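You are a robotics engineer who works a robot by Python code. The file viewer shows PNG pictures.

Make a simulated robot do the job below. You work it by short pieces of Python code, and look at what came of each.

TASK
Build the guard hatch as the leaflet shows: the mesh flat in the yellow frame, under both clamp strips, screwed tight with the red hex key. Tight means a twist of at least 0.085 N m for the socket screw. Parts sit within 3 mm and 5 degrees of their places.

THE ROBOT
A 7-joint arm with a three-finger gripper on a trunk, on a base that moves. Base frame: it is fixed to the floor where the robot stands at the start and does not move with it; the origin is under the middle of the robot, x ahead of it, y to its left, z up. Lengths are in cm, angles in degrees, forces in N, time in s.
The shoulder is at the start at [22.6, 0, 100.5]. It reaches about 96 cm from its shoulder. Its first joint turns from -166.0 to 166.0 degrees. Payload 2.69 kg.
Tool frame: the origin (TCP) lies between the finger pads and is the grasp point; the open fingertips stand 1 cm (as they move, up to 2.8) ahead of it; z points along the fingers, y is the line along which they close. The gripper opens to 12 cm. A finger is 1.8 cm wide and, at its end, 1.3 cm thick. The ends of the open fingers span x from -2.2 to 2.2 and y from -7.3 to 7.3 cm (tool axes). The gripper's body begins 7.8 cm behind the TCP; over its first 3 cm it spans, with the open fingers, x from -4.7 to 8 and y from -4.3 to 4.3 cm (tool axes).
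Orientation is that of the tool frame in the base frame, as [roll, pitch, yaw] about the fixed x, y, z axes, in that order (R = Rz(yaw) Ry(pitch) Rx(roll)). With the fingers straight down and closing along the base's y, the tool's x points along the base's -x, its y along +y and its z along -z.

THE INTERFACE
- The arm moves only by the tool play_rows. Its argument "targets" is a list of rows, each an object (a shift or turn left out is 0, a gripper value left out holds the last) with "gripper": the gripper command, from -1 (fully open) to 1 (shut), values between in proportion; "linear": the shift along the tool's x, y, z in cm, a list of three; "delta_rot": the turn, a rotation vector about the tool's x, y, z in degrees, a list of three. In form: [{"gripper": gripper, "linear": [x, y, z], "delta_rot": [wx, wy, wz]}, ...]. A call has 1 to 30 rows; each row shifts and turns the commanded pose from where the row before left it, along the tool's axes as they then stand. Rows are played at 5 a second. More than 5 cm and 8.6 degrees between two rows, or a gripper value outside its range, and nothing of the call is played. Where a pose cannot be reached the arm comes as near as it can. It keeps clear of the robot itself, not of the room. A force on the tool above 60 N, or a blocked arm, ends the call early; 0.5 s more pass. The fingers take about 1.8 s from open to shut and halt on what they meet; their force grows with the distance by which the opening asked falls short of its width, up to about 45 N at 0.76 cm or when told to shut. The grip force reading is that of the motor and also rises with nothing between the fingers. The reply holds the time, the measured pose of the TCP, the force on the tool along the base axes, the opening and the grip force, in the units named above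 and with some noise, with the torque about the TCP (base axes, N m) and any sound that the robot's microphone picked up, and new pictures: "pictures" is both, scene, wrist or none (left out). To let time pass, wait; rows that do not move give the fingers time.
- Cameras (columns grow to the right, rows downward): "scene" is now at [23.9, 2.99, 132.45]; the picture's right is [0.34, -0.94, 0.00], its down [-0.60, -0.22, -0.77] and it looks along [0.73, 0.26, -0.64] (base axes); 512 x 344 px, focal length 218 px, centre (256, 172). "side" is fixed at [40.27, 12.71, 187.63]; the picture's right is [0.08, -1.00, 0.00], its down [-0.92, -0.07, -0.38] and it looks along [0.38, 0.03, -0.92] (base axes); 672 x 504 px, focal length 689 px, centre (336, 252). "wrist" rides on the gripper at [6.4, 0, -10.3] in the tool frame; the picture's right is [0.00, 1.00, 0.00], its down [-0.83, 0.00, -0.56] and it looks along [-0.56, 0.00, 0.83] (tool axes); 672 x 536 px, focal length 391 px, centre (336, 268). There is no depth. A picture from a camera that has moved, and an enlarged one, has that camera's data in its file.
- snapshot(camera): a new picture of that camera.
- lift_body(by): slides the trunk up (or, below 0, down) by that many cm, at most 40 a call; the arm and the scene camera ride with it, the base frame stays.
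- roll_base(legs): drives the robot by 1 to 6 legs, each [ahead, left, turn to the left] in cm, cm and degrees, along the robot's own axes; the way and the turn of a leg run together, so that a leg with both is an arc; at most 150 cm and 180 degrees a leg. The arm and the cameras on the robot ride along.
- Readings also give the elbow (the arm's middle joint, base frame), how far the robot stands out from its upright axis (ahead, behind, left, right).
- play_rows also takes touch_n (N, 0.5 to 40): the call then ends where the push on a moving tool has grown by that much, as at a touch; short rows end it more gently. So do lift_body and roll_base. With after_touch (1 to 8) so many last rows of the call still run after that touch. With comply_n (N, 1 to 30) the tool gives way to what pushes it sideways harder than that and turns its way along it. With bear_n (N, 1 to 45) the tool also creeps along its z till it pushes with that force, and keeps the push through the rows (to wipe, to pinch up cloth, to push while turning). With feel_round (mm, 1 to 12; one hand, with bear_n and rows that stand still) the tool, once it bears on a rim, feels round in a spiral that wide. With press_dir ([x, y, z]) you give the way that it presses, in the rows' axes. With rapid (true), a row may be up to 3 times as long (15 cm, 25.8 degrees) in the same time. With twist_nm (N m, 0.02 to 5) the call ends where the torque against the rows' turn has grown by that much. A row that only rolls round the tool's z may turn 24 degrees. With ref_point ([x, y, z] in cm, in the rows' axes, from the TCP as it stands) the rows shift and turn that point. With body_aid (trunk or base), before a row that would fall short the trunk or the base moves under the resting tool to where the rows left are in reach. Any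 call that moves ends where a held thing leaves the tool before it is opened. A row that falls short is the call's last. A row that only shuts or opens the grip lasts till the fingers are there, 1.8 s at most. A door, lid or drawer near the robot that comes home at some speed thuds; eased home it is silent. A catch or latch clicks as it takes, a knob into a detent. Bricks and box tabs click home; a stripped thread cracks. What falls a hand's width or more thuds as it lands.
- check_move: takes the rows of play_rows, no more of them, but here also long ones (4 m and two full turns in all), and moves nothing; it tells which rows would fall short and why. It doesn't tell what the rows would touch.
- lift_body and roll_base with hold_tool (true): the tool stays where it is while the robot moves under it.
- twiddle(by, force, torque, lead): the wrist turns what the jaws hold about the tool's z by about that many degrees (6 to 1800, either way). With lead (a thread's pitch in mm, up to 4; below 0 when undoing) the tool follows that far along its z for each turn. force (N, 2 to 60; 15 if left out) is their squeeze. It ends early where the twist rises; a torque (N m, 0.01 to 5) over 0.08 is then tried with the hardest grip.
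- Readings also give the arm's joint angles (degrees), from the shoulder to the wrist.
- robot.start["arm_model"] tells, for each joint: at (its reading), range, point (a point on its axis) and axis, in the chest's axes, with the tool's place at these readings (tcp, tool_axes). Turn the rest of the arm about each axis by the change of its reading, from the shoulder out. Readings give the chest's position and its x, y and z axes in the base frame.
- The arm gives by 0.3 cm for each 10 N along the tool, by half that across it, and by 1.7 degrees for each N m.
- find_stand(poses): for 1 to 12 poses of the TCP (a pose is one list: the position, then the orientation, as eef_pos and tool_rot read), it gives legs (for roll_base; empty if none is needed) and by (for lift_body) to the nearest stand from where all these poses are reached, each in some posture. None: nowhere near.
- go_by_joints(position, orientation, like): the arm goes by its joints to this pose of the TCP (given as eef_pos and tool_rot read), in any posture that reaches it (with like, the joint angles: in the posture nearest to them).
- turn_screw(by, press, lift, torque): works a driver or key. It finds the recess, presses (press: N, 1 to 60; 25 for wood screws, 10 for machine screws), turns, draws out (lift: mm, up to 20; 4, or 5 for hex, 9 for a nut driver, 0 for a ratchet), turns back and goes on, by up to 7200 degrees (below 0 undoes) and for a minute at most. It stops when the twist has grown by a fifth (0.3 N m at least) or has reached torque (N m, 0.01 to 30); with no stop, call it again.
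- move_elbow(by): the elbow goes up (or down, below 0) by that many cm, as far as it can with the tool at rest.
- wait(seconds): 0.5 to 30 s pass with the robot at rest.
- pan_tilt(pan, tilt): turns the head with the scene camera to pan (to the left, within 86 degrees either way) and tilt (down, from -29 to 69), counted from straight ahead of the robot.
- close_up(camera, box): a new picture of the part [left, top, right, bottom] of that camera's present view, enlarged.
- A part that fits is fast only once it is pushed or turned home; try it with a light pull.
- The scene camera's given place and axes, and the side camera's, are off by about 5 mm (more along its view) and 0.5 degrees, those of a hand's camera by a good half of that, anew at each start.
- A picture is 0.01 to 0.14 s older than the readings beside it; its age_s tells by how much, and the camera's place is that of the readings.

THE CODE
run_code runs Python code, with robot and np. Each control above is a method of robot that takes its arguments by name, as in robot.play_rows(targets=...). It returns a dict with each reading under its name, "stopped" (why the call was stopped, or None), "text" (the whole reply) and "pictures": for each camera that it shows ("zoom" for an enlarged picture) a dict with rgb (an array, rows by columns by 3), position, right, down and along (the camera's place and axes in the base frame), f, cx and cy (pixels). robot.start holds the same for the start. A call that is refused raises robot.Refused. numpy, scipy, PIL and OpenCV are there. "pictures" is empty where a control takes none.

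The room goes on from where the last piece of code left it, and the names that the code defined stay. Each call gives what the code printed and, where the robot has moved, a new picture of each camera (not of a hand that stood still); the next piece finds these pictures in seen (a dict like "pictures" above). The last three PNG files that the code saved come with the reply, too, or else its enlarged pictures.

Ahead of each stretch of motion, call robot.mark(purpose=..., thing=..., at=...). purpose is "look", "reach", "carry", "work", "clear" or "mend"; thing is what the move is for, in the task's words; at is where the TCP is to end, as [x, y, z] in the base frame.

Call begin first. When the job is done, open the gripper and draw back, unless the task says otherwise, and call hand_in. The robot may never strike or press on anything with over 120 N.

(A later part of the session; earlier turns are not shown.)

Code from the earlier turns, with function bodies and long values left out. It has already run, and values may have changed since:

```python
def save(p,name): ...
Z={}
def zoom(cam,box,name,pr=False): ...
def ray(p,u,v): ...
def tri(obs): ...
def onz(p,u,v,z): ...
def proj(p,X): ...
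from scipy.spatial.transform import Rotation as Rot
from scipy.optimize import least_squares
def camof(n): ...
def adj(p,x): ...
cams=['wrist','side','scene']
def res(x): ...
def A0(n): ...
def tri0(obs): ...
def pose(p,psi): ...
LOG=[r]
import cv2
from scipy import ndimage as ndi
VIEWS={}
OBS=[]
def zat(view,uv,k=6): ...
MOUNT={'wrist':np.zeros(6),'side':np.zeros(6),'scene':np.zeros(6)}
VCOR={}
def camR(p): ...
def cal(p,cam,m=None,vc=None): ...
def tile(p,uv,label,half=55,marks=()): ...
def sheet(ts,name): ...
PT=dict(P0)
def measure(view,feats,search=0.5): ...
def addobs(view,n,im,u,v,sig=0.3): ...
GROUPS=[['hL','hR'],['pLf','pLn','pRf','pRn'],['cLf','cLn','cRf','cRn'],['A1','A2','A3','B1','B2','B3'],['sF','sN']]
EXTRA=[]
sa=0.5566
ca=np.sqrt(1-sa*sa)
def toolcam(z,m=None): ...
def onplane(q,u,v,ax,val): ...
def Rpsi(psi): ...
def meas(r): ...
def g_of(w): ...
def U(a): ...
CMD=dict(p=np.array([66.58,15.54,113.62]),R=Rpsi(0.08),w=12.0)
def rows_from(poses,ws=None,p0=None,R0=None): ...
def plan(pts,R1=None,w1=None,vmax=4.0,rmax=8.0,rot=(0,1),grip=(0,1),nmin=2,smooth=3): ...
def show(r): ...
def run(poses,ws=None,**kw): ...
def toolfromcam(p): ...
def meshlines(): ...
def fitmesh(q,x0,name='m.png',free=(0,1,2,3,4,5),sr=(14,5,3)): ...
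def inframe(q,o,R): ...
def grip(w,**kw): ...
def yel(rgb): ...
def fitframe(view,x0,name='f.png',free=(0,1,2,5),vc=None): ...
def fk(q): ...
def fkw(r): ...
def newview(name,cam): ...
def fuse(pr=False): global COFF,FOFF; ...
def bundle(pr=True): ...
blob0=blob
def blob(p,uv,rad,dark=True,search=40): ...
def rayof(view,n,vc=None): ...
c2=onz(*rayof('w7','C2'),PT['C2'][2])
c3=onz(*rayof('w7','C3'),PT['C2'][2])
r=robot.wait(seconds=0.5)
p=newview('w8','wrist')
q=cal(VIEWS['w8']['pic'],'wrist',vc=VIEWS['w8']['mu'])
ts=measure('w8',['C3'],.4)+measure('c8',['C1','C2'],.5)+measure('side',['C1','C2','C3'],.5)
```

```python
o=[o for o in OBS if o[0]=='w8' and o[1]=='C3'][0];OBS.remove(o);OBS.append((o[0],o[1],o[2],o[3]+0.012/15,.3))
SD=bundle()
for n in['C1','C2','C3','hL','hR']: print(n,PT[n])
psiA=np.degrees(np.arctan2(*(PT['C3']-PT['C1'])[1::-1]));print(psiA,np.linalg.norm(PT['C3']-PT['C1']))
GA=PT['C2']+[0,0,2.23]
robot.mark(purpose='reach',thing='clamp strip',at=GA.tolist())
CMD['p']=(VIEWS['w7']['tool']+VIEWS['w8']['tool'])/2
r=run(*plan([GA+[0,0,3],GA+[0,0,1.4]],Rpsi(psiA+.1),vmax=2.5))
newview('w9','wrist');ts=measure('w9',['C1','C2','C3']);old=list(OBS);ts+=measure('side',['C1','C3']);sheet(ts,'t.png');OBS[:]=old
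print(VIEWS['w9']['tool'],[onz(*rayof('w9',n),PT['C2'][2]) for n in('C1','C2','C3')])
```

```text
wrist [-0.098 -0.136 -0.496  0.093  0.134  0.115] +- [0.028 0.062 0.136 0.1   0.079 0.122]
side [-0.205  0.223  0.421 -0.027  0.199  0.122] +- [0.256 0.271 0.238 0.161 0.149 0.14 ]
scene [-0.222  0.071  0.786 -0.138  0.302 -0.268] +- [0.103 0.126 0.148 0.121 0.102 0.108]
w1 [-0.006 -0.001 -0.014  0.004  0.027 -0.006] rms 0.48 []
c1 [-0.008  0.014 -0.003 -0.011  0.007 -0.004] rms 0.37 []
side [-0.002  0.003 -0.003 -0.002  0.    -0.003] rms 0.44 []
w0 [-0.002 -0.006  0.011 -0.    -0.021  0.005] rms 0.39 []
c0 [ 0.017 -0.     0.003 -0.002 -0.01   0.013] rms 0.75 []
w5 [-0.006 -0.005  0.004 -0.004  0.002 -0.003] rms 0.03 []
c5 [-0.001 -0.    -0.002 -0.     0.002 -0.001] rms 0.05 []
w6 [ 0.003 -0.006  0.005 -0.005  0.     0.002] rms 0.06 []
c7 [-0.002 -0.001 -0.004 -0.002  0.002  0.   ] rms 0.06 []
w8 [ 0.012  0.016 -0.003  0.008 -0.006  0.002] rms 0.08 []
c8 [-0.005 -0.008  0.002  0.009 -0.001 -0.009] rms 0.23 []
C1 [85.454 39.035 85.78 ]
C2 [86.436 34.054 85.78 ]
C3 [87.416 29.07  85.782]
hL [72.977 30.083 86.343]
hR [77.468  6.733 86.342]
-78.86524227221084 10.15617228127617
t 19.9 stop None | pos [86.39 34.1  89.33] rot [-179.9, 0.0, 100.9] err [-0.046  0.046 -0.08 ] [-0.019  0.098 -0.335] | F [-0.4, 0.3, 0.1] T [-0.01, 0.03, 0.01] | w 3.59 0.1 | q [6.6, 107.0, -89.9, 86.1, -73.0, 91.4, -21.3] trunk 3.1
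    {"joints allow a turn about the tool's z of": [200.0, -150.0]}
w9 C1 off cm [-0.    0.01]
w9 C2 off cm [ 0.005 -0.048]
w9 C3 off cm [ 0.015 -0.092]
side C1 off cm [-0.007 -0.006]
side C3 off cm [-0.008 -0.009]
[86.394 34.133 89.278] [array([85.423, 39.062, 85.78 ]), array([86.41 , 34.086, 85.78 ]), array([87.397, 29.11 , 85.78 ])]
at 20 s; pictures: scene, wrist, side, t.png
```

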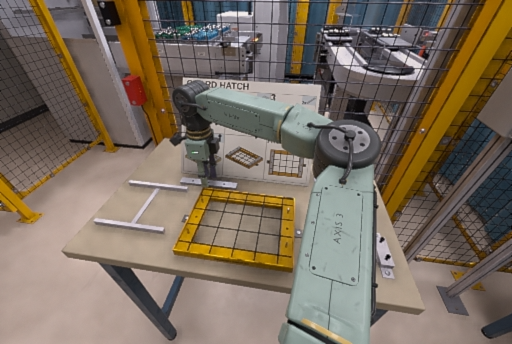

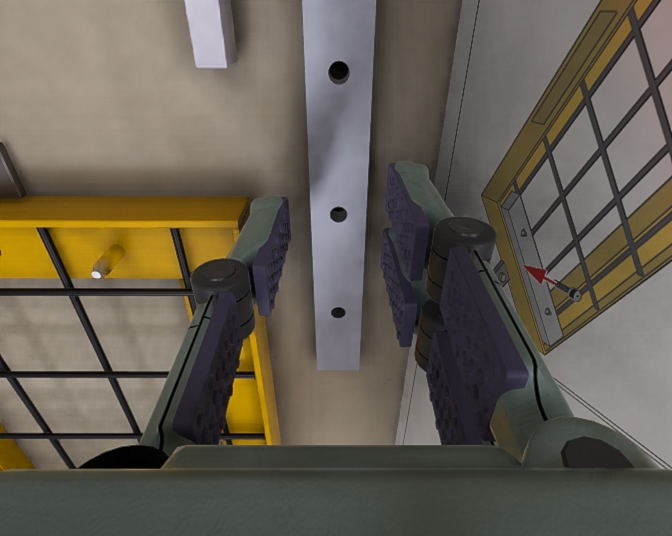

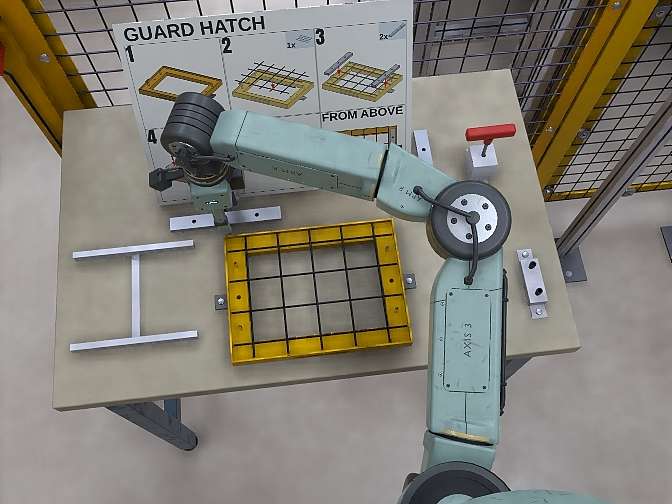

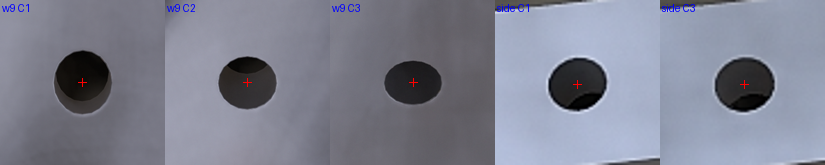

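```python
CMD['p']=VIEWS['w9']['tool'].copy();CMD['R']=Rpsi(-79.05)
GA=np.array([86.41,34.09,88.04])
poses,_=plan([GA],Rpsi(-78.85),vmax=.6)
r=run(poses+[poses[-1]],[None]*len(poses)+[1.3])
newview('w10','wrist');ts=measure('w10',['C1','C2','C3']);sheet(ts,'t.png')
def strip_in_tool(view,ns):
    V=VIEWS[view];q=toolcam(V['pic']);ob={o[1]:o for o in OBS if o[0]==view}
    def pts(x):
        d=Rot.from_euler('yz',x[3:],degrees=True).apply([1,0,0]);return np.array([x[:3]+k*5.08*d for k in(1,0,-1)])
    uv=np.array([[q['cx']+q['f']*ob[n][2],q['cy']+q['f']*ob[n][3]] for n in ns])
    s=least_squares(lambda x:(proj(q,pts(x))-uv).ravel(),[0,0,2.2,0,0]);print('strip in tool',s.x,np.abs(s.fun).max().round(2),uv.ravel());return s.x,pts(s.x)
xs,_=strip_in_tool('w10',['C1','C2','C3']);print(VIEWS['w10']['tool'])
zoom('wrist',[255,140,425,290],'w10z');
```

```text
t 21.8 stop None | pos [86.37 34.14 88.19] rot [180.0, 0.2, 101.3] err [-0.04  0.05  0.15] [-0.196 -0.039  0.15 ] | F [0.0, -0.8, 0.3] T [0.0, 0.01, 0.0] | w 2.19 38.1 | q [7.0, 106.1, -90.6, 87.0, -73.9, 90.3, -21.4] trunk 3.1
    {"joints allow a turn about the tool's z of": [200.0, -150.0]}
w10 C1 off cm [-0.24  -0.144]
w10 C2 off cm [-0.225 -0.126]
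w10 C3 off cm [-0.205 -0.118]
strip in tool [ 0.006 -0.027  2.271  0.117  0.269] 0.0 [337.861  75.482 336.9   226.838 336.262 328.775]
[86.365 34.096 88.128]
at 22 s; pictures: scene, wrist, side, t.png, w10z.png
```

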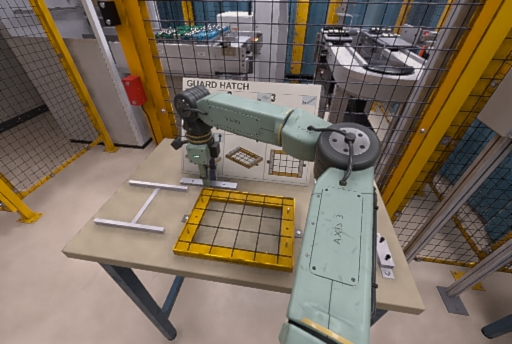

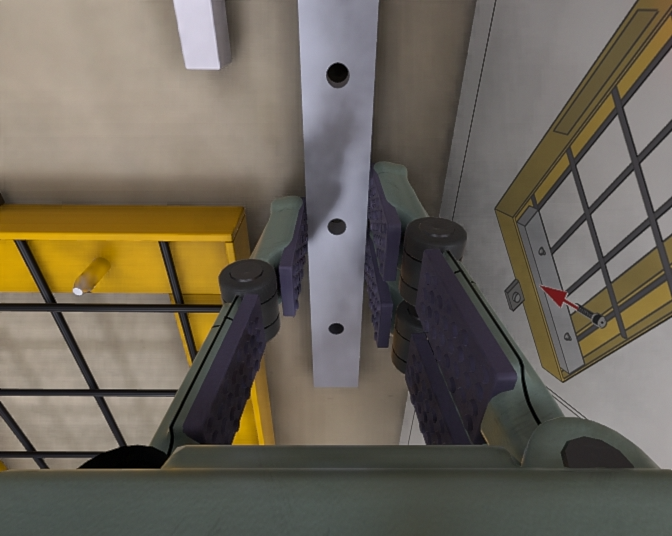

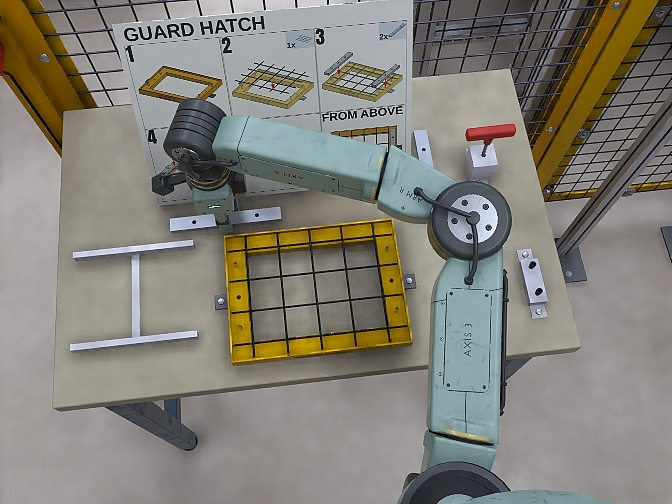

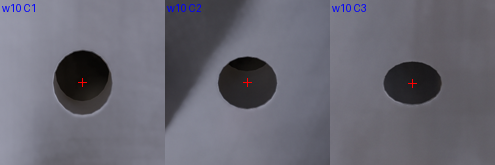

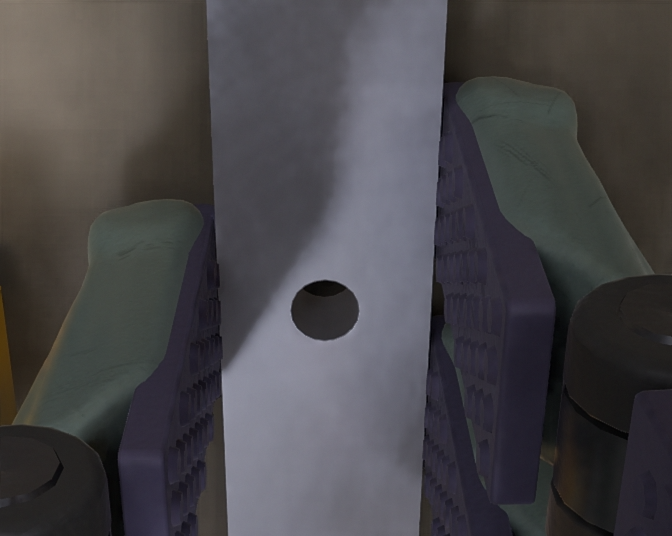

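```python
OBS[:]=[o for o in OBS if o[0]!='w10']
SD=bundle(False);print(MOUNT['wrist'],PT['hL'],PT['hR'],PT['pLf'],PT['pLn'])
def toolcam(z,m=None):
    Rz=Rot.from_rotvec([0,0,-0.27],degrees=True);q=dict(z);q['position']=COFF+Rz.apply([6.4,0,-10.3]);q['right']=Rz.apply([0,1.,0]);q['down']=Rz.apply([-ca,0,-sa]);q['along']=Rz.apply([-sa,0,ca]);return cal(q,'wrist',m)
psiF=np.degrees(np.arctan2(*(PT['hL']-PT['hR'])[1::-1]))-90;print(psiF)
TL=PT['hL']+[0,0,3.6]
robot.mark(purpose='carry',thing='clamp strip',at=TL.tolist())
CMD['p']=(CMD['p']+VIEWS['w10']['tool'])/2
pl=plan([GA+[0,0,6.3],TL+[0,0,4.8],TL+[0,0,1.9]],Rpsi(psiF),vmax=3,rot=(.16,.93))
print(len(pl[0]),robot.check_move(targets=rows_from(*pl))['text'])
r=run(*pl)
newview('w11','wrist');newview('c11','scene')
for n,k in(('H1',-1),('H2',0),('H3',1)): PT[n]=VIEWS['w11']['tool']+k*5.08*U(psiF)+[0,0,-2.3]
ts=measure('w11',['H1','H2','H3'])+measure('side',['H1','H3'],.3);sheet(ts,'t.png');xs,hp=strip_in_tool('w11',['H1','H2','H3']);print(VIEWS['w11']['tool'])
zoom('scene',[160,175,235,250],'s11');
```

```text
[-0.097 -0.136 -0.501  0.098  0.148  0.084] [72.959 30.089 86.325] [77.467  6.742 86.324] [77.941 31.05  88.047] [67.965 29.11  88.049]
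10.927751080813266
19 every row is in reach
t 26.0 stop None | pos [73.05 30.15 91.83] rot [-180.0, 0.2, -168.8] err [0.091 0.061 0.005] [ 0.038 -0.196  0.272] | F [-0.1, -0.9, -0.6] T [0.04, -0.02, 0.0] | w 2.19 37.4 | q [14.0, 102.3, -75.4, 112.7, -73.0, 98.4, -89.7] trunk 3.1
    {"joints allow a turn about the tool's z of": [270.0, -80.0]}
w11 H1 off cm [-0.077 -0.086]
w11 H2 off cm [-0.054 -0.089]
w11 H3 off cm [-0.03  -0.095]
side H1 off cm [0.067 0.031]
Traceback (most recent call last):
  File "code29", line 15, in <module>
    ts=measure('w11',['H1','H2','H3'])+measure('side',['H1','H3'],.3);sheet(ts,'t.png');xs,hp=strip_in_tool('w11',['H1','H2','H3']);print(VIEWS['w11']['tool'])
                                       ~~~~~~~^^^^^^^^^^^^^^^^^^^^^^^
  File "code10", line 53, in measure
    u=blob(z,u0,rad*sc,dark,search*sc)
  File "code24", line 60, in blob
    c=least_squares(f,[c[0],c[1],1,1,0],loss='cauchy',f_scale=.03*rad+.3).x[:2]
      ~~~~~~~~~~~~~^^^^^^^^^^^^^^^^^^^^^^^^^^^^^^^^^^^^^^^^^^^^^^^^^^^^^^
  File "code24", line 59, in f
    d=pts-x[:2];return (np.hypot(d[:,0]*x[2]+d[:,1]*x[4],d[:,0]*x[4]+d[:,1]*x[3])-rad)
      ~~~^~~~~~
ValueError: operands could not be broadcast together with shapes (0,) (2,)
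at 26 s; pictures: scene, wrist, side, 164_zoom.png, 165_zoom.png, 166_zoom.png
```

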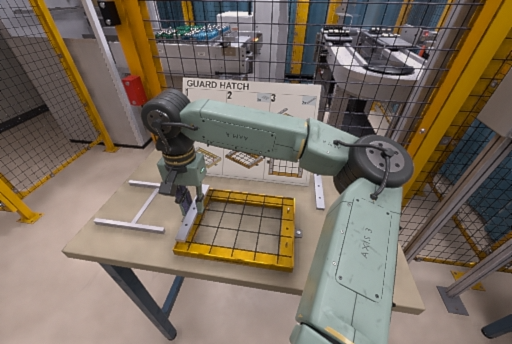

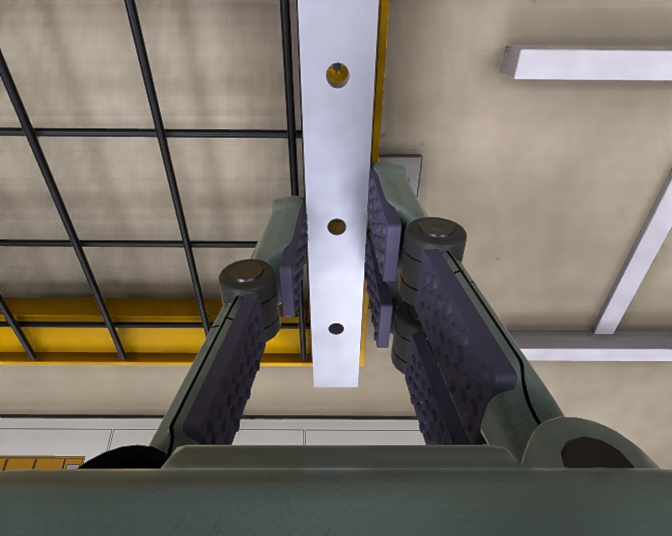

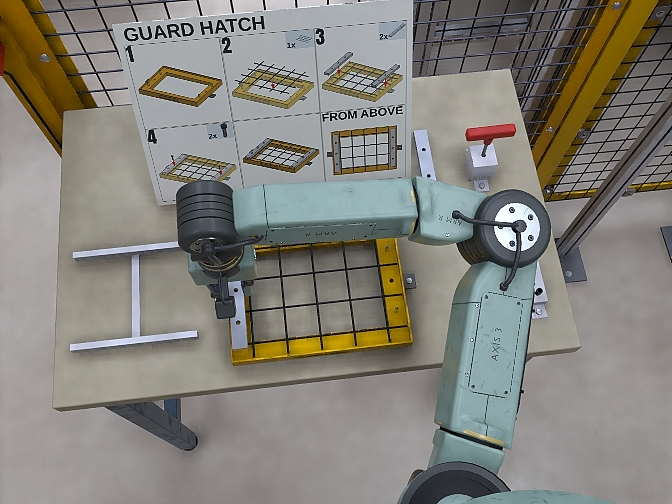

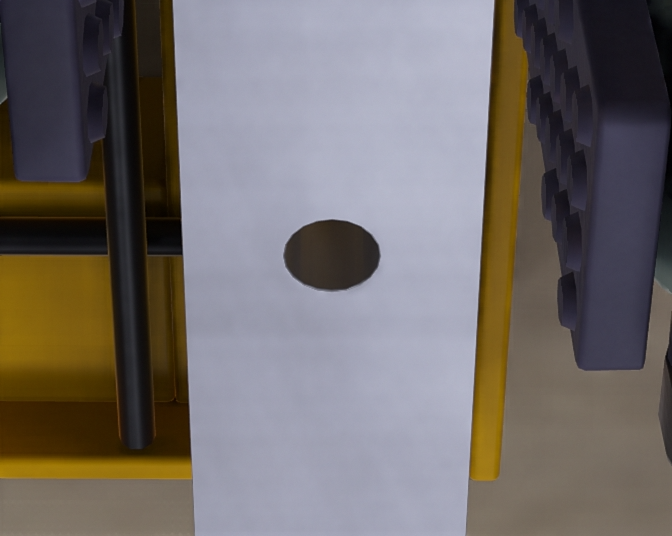

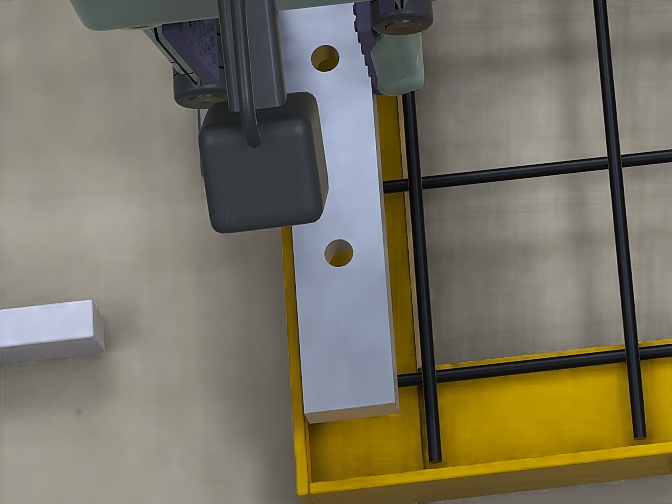

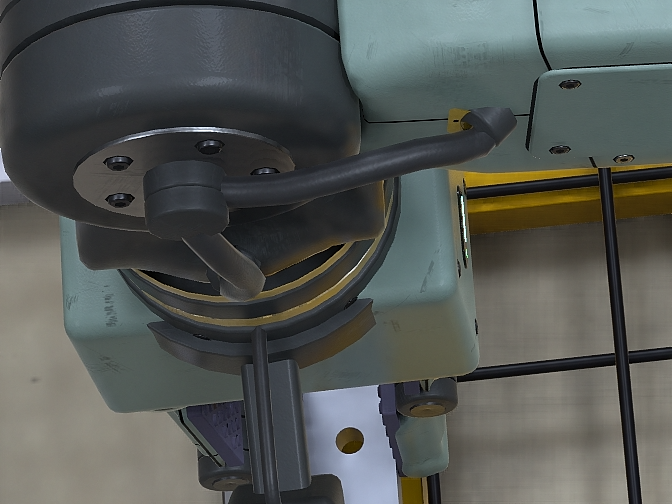

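```python
xs,hp=strip_in_tool('w11',['H1','H2','H3'])
V=VIEWS['w11'];q=cal(V['pic'],'wrist');qt=toolcam(V['pic'])
def tool2world(view,P):
    V=VIEWS[view];q=cal(V['pic'],'wrist');qt=toolcam(V['pic']);return (np.array(P)-qt['position'])@camR(qt)@camR(q).T+q['position']
hw=tool2world('w11',hp);print(hw)
fc=(PT['hL']+PT['hR'])/2
xm=fitmesh(q,[fc[0],fc[1],86.5,0,0,-79.1],free=(0,1,2,5))
xf=fitframe('w11',[fc[0],fc[1],xm[2]-.15,0,0,10.9],free=(0,1,5))
print('holes in frame',Rot.from_euler('z',xf[5],degrees=True).inv().apply(hw-xf[:3]))
print('holes by mesh',Rot.from_euler('z',xm[5]+90-.05,degrees=True).inv().apply(hw-xm[:3])+[.083,.026,.15])
z=zat('w11',[338,75]);save(z,'h1.png');Z['h1']=z
print(proj(cal(z,'wrist'),hw[0]),proj(cal(z,'wrist'),[hw[0][0],hw[0][1],xf[2]+1.72]))
```

```text
strip in tool [ 0.036 -0.064  2.33   0.195 -0.039] 0.01 [337.789  75.451 336.842 226.924 336.23  328.825]
[[68.006 29.136 89.466]
 [72.989 30.121 89.458]
 [77.973 31.107 89.45 ]]
mesh [ 75.23   18.399  86.496   0.      0.    -79.03 ] n 221 rms 0.39
frame w11 [75.12  18.38  86.346  0.     0.    10.938] n 95 rms 0.1 []
holes in frame [[-4.944 11.91   3.12 ]
 [ 0.136 11.933  3.112]
 [ 5.216 11.955  3.104]]
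holes by mesh [[-4.977 11.937  3.12 ]
 [ 0.103 11.96   3.112]
 [ 5.183 11.984  3.104]]
[334.705 270.689] [333.235 232.848]
at 26 s; pictures: m.png, f.png, h1.png
```

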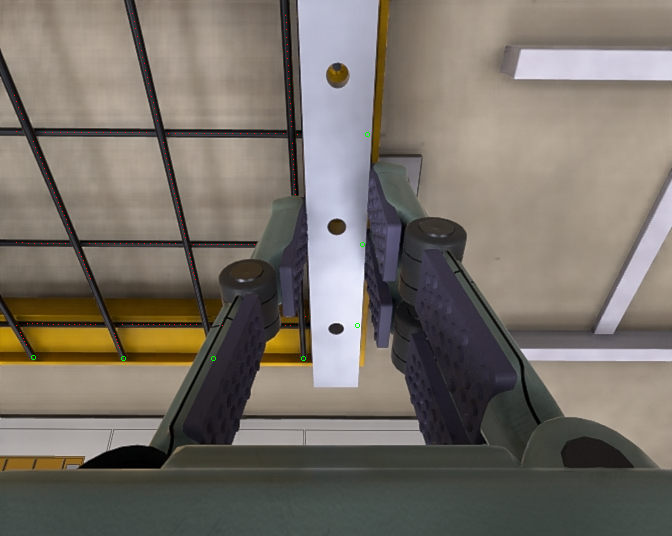

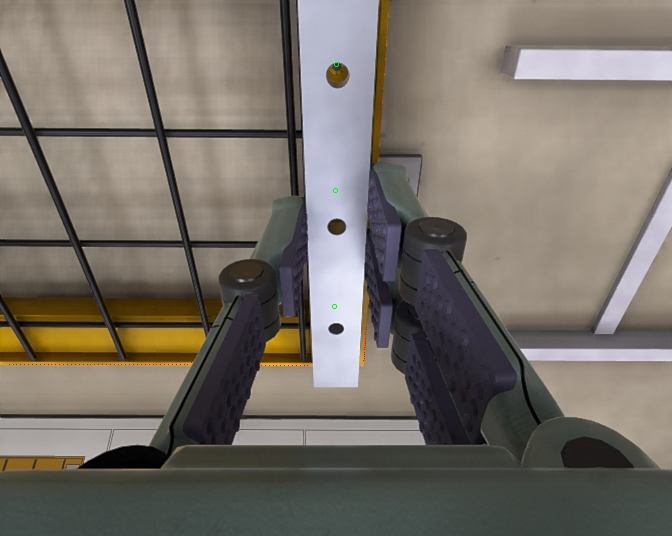

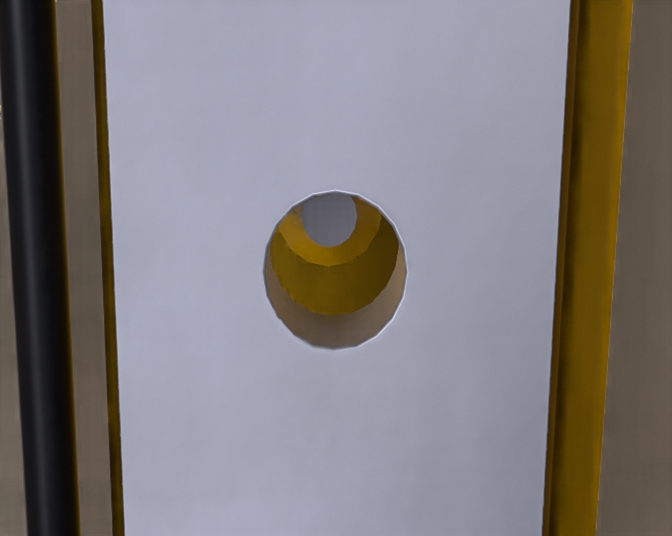

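```python
OBS[:]=[o for o in OBS if o[1][0]!='H']
Rf=Rot.from_euler('z',psiF,degrees=True)
T=CMD['p']-Rf.apply([.09,.05,0])+[0,0,-1.81];R1=Rot.from_rotvec([0.02,-.08,-.26],degrees=True)*CMD['R']
r=run([(T+[0,0,z],R1) for z in(1.6,1.35,1.05,.75,.45,.2,.05,-.07,-.18)],touch_n=5)
newview('w12','wrist');print(VIEWS['w12']['tool']-T)
def check_strip(view,side):
    for n,k in(('H1',-1),('H2',0),('H3',1)): PT[n]=tool2world(view,hp[k+1])
    ts=measure(view,['H1','H2','H3']);x,h=strip_in_tool(view,['H1','H2','H3']);hw=tool2world(view,h);OBS[:]=[o for o in OBS if o[1][0]!='H']
    xm=fitmesh(cal(VIEWS[view]['pic'],'wrist'),[fc[0],fc[1],86.5,0,0,-79.1],free=(0,1,2,5))
    xf=fitframe(view,[fc[0],fc[1],xm[2]-.15,0,0,10.9],free=(0,1,5))
    a=Rot.from_euler('z',xf[5],degrees=True).inv().apply(hw-xf[:3]);print('holes in frame',a)
    print('holes by mesh',Rot.from_euler('z',xm[5]+90-.05,degrees=True).inv().apply(hw-xm[:3])+[.083,.026,.15])
    z=zat(view,proj(cal(VIEWS[view]['pic'],'wrist'),hw[0]));save(z,'h1.png');Z['h1']=z
    print(proj(cal(z,'wrist'),hw[0]),proj(cal(z,'wrist'),[hw[0][0],hw[0][1],xf[2]+1.72]));return a
check_strip('w12',1);
```

```text
t 28.6 stop stopped in row 9: the force on the tool changed by as much as was asked; the commanded pose now lies on the row's line, as far along as the tool got | pos [72.99 30.04 90.13] rot [179.9, 0.2, -169.0] err [0.109 0.017 0.295] [ 0.116 -0.098  0.332] | F [0.7, 1.1, 0.8] T [0.0, 0.03, -0.05] | w 2.19 37.9 | q [14.4, 101.1, -76.9, 114.0, -74.6, 97.1, -89.2] trunk 3.1
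    {"joints allow a turn about the tool's z of": [270.0, -80.0], 'stopped in row 9': "the force on the tool changed by as much as was asked; the commanded pose now lies on the row's line, as far along as the tool got"}
[0.085 0.095 0.138]
w12 H1 off cm [ 0.019 -0.008]
w12 H2 off cm [ 0.017 -0.007]
w12 H3 off cm [ 0.018 -0.005]
strip in tool [ 0.043 -0.046  2.332  0.173 -0.029] 0.02 [337.847  75.494 336.854 226.935 336.229 328.845]
mesh [ 75.165  18.506  86.529   0.      0.    -79.038] n 167 rms 0.21
frame w12 [75.085 18.499 86.379  0.     0.    10.938] n 87 rms 0.04 []
holes in frame [[-5.091 11.888  1.432]
 [-0.011 11.895  1.427]
 [ 5.069 11.903  1.421]]
holes by mesh [[-5.093 11.919  1.432]
 [-0.013 11.929  1.427]
 [ 5.067 11.939  1.421]]
[336.232 267.95 ] [336.772 276.686]
at 29 s; pictures: scene, wrist, side, m.png, f.png, h1.png
```

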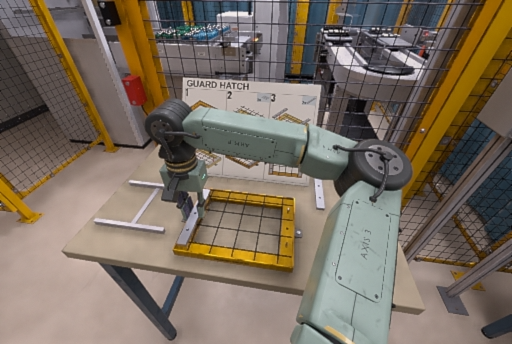

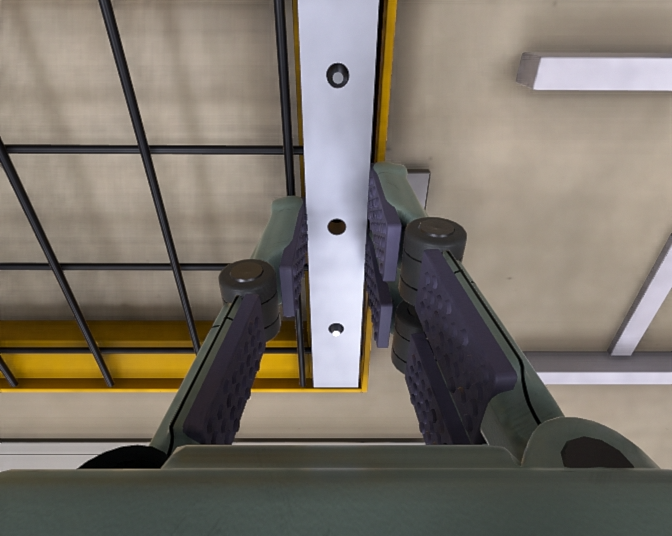

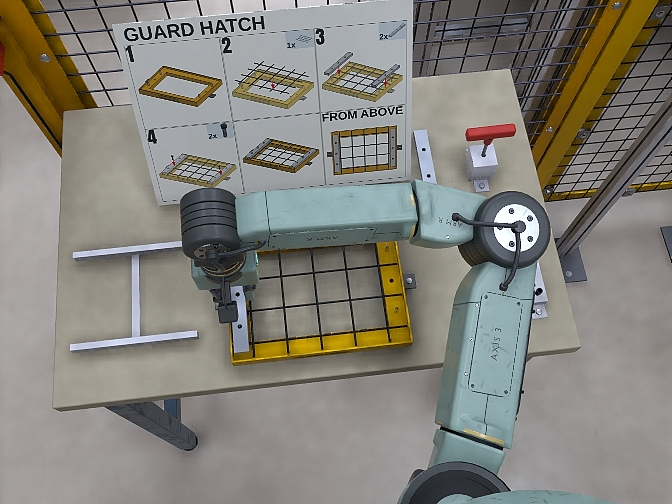

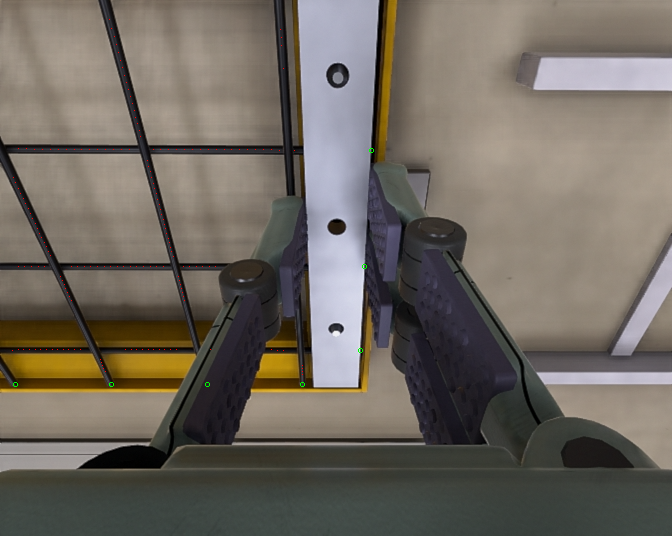

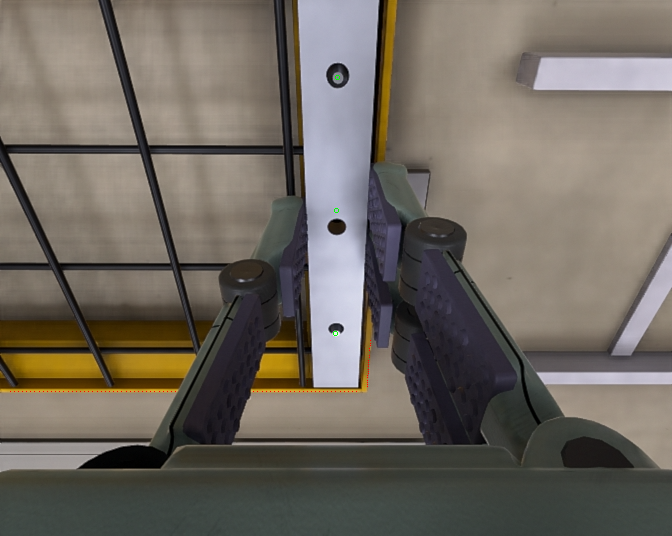

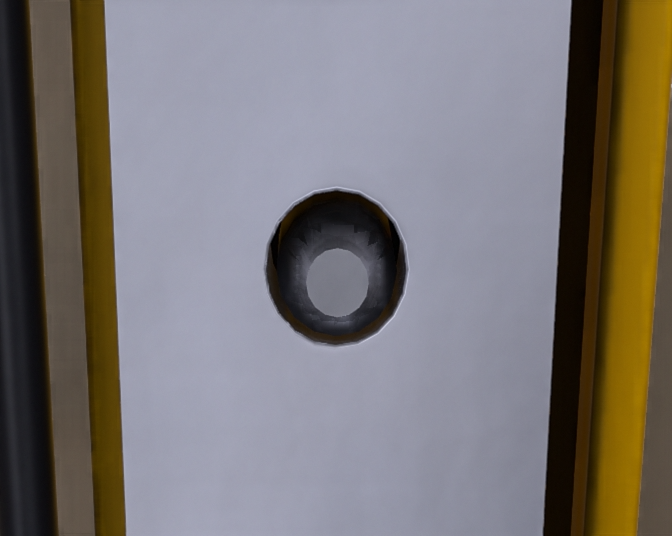

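```python
lb=tri([(cal(Z['key'],'side',vc=VCOR['side']),97.5,283.5),(cal(Z['s_leaf'],'scene',vc=VCOR['c0']),330.5,275.5)])[0]
psiB=np.degrees(np.arctan2(*(PT['B1']-PT['B3'])[1::-1]));print('leaflet corner rel strip',Rf.inv().apply(lb-PT['B2']),psiB,PT['B2'])
CMD['p']=VIEWS['w12']['tool'].copy();CMD['R']=Rpsi(10.95)
GB=PT['B2']-3*U(psiB)+[0,0,2.28]
robot.mark(purpose='clear',thing='clamp strip',at=(CMD['p']+[0,0,3]).tolist())
r=grip(3.3)
newview('w13','wrist');check_strip('w13',1)
robot.mark(purpose='reach',thing='second clamp strip',at=GB.tolist())
p0=CMD['p'].copy()
pl=plan([p0+[0,0,5],GB-3*U(psiB)+[0,0,7],GB+[0,0,4.5],GB+[0,0,1.8]],Rpsi(psiB),vmax=3.5)
print(len(pl[0]),robot.check_move(targets=rows_from(*pl))['text'])
r=run(*pl)
newview('w14','wrist');ts=measure('w14',['B1','B2','B3']);sheet(ts,'t.png')
print(VIEWS['w14']['tool'],[onz(*rayof('w14',n),PT['B2'][2]) for n in('B1','B2','B3')]);strip_in_tool('w14',['B3','B2','B1']);
```

```text
leaflet corner rel strip [-0.138  2.931 -0.586] 10.90532142727158 [96.669  1.32  85.759]
t 29.4 stop None | pos [72.98 30.04 89.99] rot [180.0, 0.2, -169.0] err [ 0.014 -0.077 -0.163] [ 0.038 -0.196  0.05 ] | F [-0.1, -0.1, 0.6] T [0.0, 0.0, -0.01] | w 3.37 0.1 | q [14.5, 101.1, -76.9, 114.1, -74.5, 97.1, -89.2] trunk 3.1
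    {'mean force': [0.51, -0.82, 0.86], "joints allow a turn about the tool's z of": [270.0, -80.0]}
w13 H1 off cm [0.092 0.001]
w13 H2 off cm [ 0.087 -0.028]
w13 H3 off cm [ 0.086 -0.043]
strip in tool [ 0.023  0.025  2.414  0.118 -0.003] 0.03 [339.969  76.023 338.488 226.372 337.575 327.881]
mesh [ 75.18   18.506  86.572   0.      0.    -78.994] n 175 rms 0.5
frame w13 [75.079 18.508 86.422  0.     0.    10.906] n 100 rms 0.09 []
holes in frame [[-5.084 11.857  1.365]
 [-0.004 11.867  1.354]
 [ 5.076 11.877  1.343]]
holes by mesh [[-5.089 11.908  1.365]
 [-0.009 11.914  1.354]
 [ 5.071 11.919  1.343]]
[335.731 267.836] [336.663 278.522]
16 every row is in reach
t 32.8 stop None | pos [93.72  0.7  89.65] rot [179.9, 0.1, -169.0] err [-0.003 -0.053 -0.189] [ 0.117 -0.079  0.095] | F [0.2, -0.7, -0.1] T [0.0, 0.0, -0.03] | w 3.37 0.1 | q [48.5, 100.9, -81.1, 96.4, -78.1, 97.4, -141.6] trunk 3.1
    {"joints allow a turn about the tool's z of": [320.0, -30.0]}
w14 B1 off cm [-0.009  0.027]
w14 B2 off cm [-0.008  0.026]
w14 B3 off cm [-0.007  0.021]
[93.709  0.703 89.704] [array([101.706,   2.252,  85.759]), array([96.722,  1.293, 85.759]), array([91.731,  0.333, 85.759])]
strip in tool [-3.062  0.001  3.924  0.064  0.068] 0.0 [338.086 160.599 337.054 271.896 336.316 352.349]
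at 33 s; pictures: scene, wrist, side, f.png, h1.png, t.png
```

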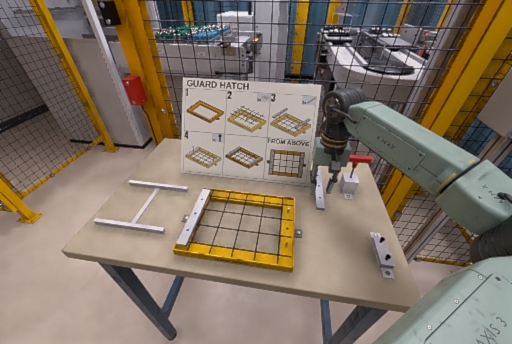

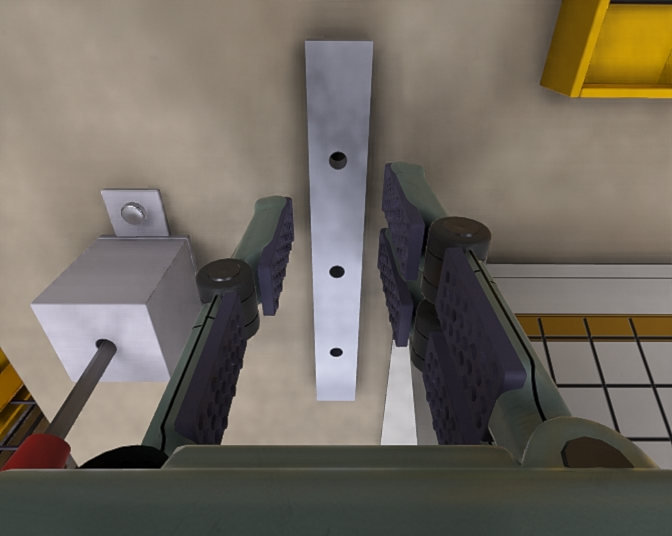

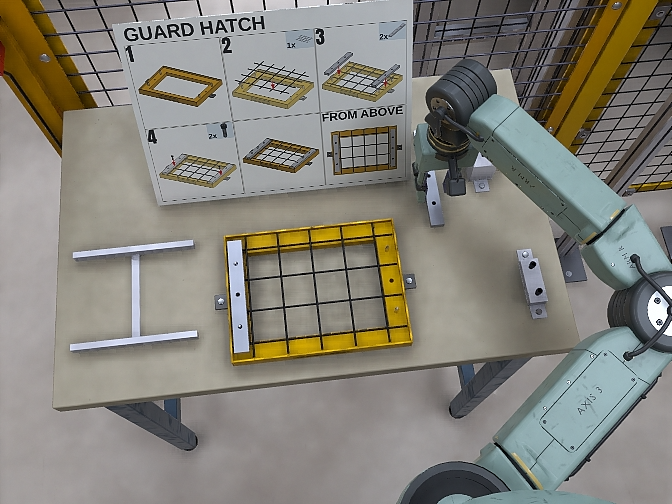

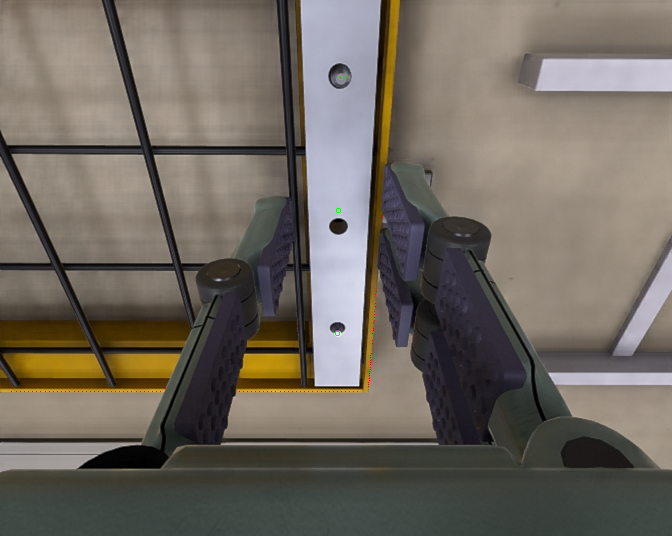

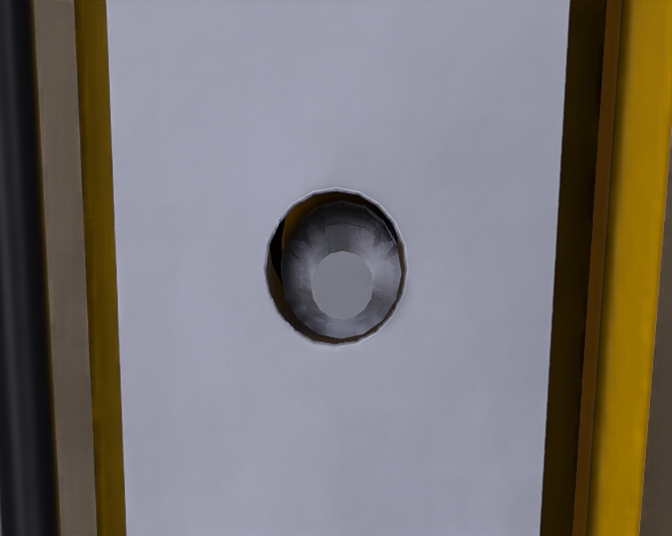

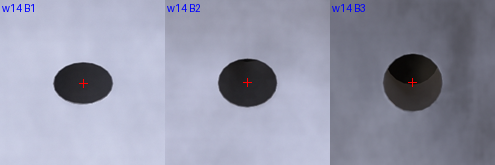

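```python
newview('c14','scene')
zoom('scene',[300,120,410,215],'s14');zoom('side',[400,100,530,210],'side14');zoom('wrist',[0,280,220,480],'w14k');
def T3(obs): return tri([(cal(Z[im],VIEWS[v]['cam'],vc=VCOR.get(v,VIEWS[v].get('mu'))),u+.5,w+.5) for v,im,u,w in obs])
for o in ([('side','key',326,100),('w1','w1_key',366,452)],[('side','key',323,78),('w1','w1_key',358,468)]):
    X,e=T3(o);print(X,e,Rf.inv().apply(X-VIEWS['w14']['tool']))
print(Rf.inv().apply(PT['khole']-VIEWS['w14']['tool']))
```

```text
[97.957 -2.834 97.291] [0.2851437831602628, 0.2851437831602617] [ 3.501 -4.278  7.587]
[98.655 -2.913 97.427] [0.012983833038614381, 0.012983833038616518] [ 4.171 -4.488  7.723]
[ 3.644 -8.566  0.023]
at 33 s; pictures: s14.png, side14.png, w14k.png
```

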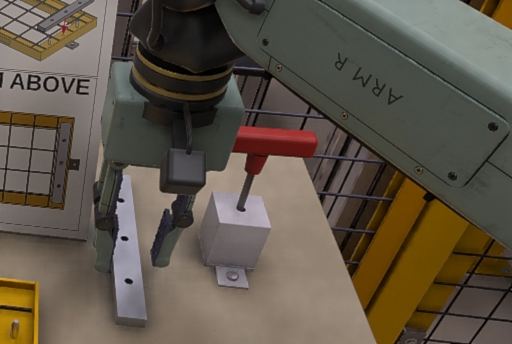

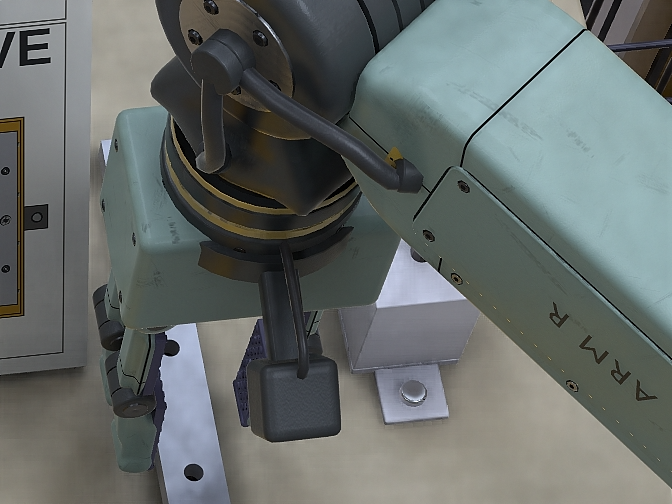

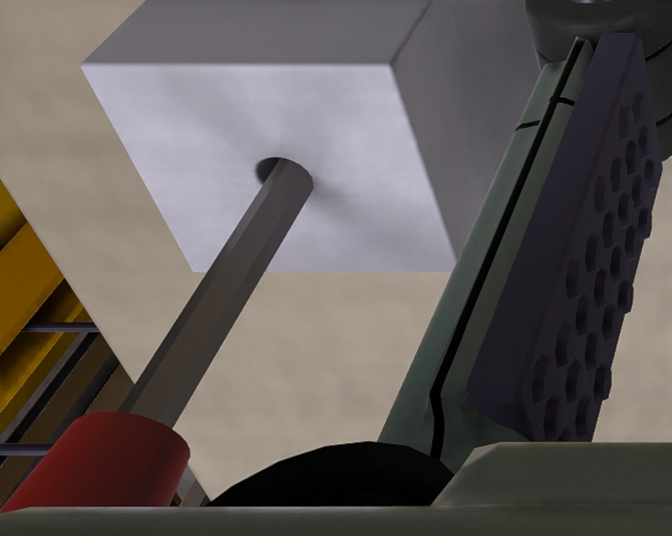

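```python
CMD['p']=VIEWS['w14']['tool'].copy()
GB=CMD['p']-1.0*U(psiB)+[0,0,-1.63]
robot.mark(purpose='reach',thing='second clamp strip',at=GB.tolist())
poses,_=plan([GB+[0,0,1.2],GB],vmax=.8)
r=run(poses+[poses[-1]],[None]*len(poses)+[0.0])
newview('w15','wrist');ts=measure('w15',['B1','B2','B3']);sheet(ts,'t.png')
xs,hp=strip_in_tool('w15',['B3','B2','B1']);OBS[:]=[o for o in OBS if o[0]!='w15'];print(VIEWS['w15']['tool'])
```

```text
t 34.8 stop None | pos [92.64  0.52 88.05] rot [180.0, 0.2, -169.1] err [-0.087  0.007 -0.024] [ 0.038 -0.196 -0.005] | F [0.1, 0.0, 0.1] T [0.0, 0.0, 0.01] | w 2.21 41.9 | q [50.1, 99.7, -82.0, 99.5, -79.1, 96.1, -140.3] trunk 3.1
    {"joints allow a turn about the tool's z of": [320.0, -30.0]}
w15 B1 off cm [-0.126  0.098]
w15 B2 off cm [-0.126  0.086]
w15 B3 off cm [-0.126  0.067]
strip in tool [-4.097 -0.036  2.277  0.072 -0.034] 0.01 [337.02  204.123 336.325 313.336 335.845 391.054]
[92.69   0.476 88.088]
at 35 s; pictures: scene, wrist, side, t.png
```

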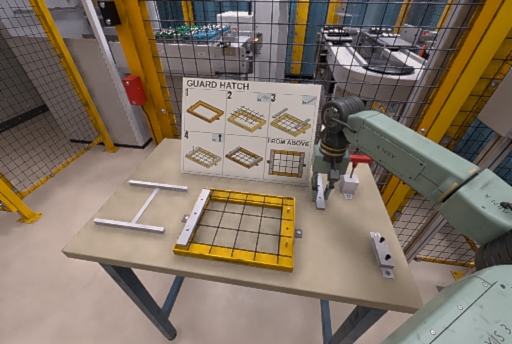

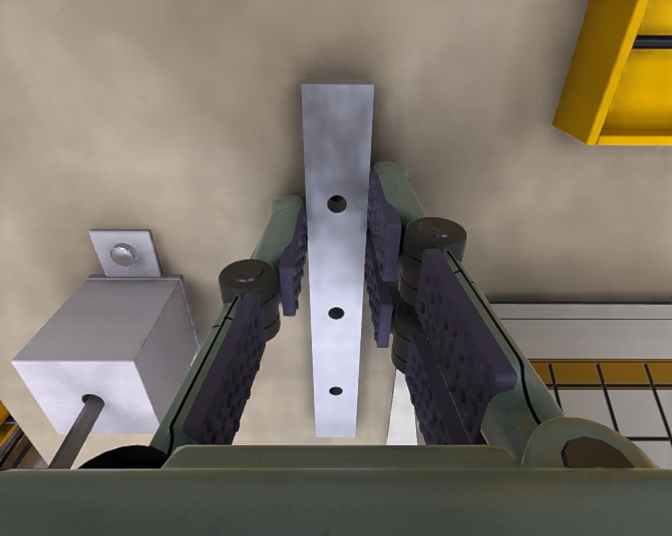

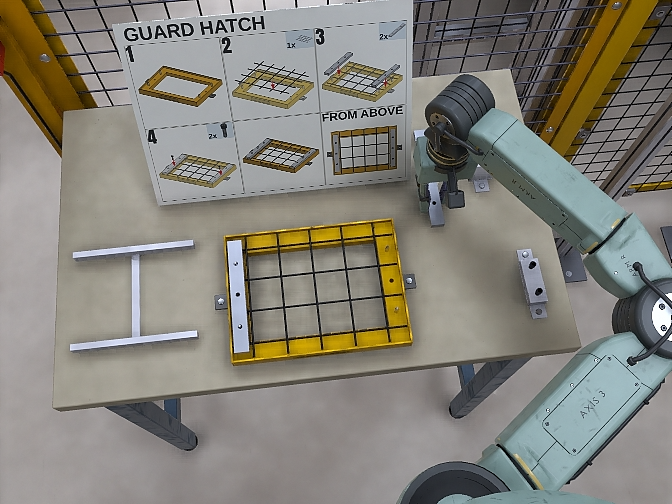

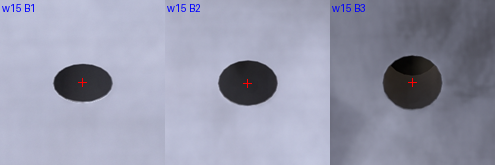

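```python
TR=PT['hR']-4.1*U(psiF)+[0,0,3.63]
robot.mark(purpose='carry',thing='second clamp strip',at=TR.tolist())
CMD['p']=(CMD['p']+VIEWS['w15']['tool'])/2
pl=plan([GB+[0,0,3],GB-4*U(psiB)+[0,0,5.5],GB-11*U(psiB)+[0,0,6],TR+[0,0,4.2],TR+[0,0,1.9]],Rpsi(psiF),vmax=3)
print(len(pl[0]),robot.check_move(targets=rows_from(*pl))['text'])
r=run(*pl)
newview('w16','wrist');a=check_strip('w16',-1)
```

```text
11 every row is in reach
t 37.5 stop None | pos [73.43  5.82 91.85] rot [179.9, 0.1, -169.1] err [-0.011 -0.145 -0.004] [ 0.117 -0.079 -0.028] | F [-0.7, 0.0, -1.3] T [-0.01, 0.02, 0.03] | w 2.21 45.0 | q [60.0, 105.4, -69.0, 132.7, -64.5, 94.2, -114.5] trunk 3.1
    {"joints allow a turn about the tool's z of": [290.0, -60.0]}
w16 H1 off cm [ 0.007 -0.005]
w16 H2 off cm [ 0.009 -0.004]
w16 H3 off cm [ 0.009 -0.006]
strip in tool [-4.088 -0.028  2.274  0.118 -0.044] 0.01 [336.972 204.159 336.324 313.392 335.842 391.077]
mesh [ 75.105  18.507  86.431   0.      0.    -78.987] n 233 rms 0.38
frame w16 [74.95  18.459 86.281  0.     0.    10.973] n 124 rms 0.09 []
holes in frame [[ -4.951 -12.      3.21 ]
 [  0.129 -11.997   3.191]
 [  5.209 -11.994   3.172]]
holes by mesh [[ -5.027 -11.992   3.21 ]
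 [  0.053 -11.989   3.191]
 [  5.133 -11.985   3.172]]
[335.854 268.053] [334.117 171.734]
at 37 s; pictures: scene, wrist, side, m.png, f.png, h1.png
```

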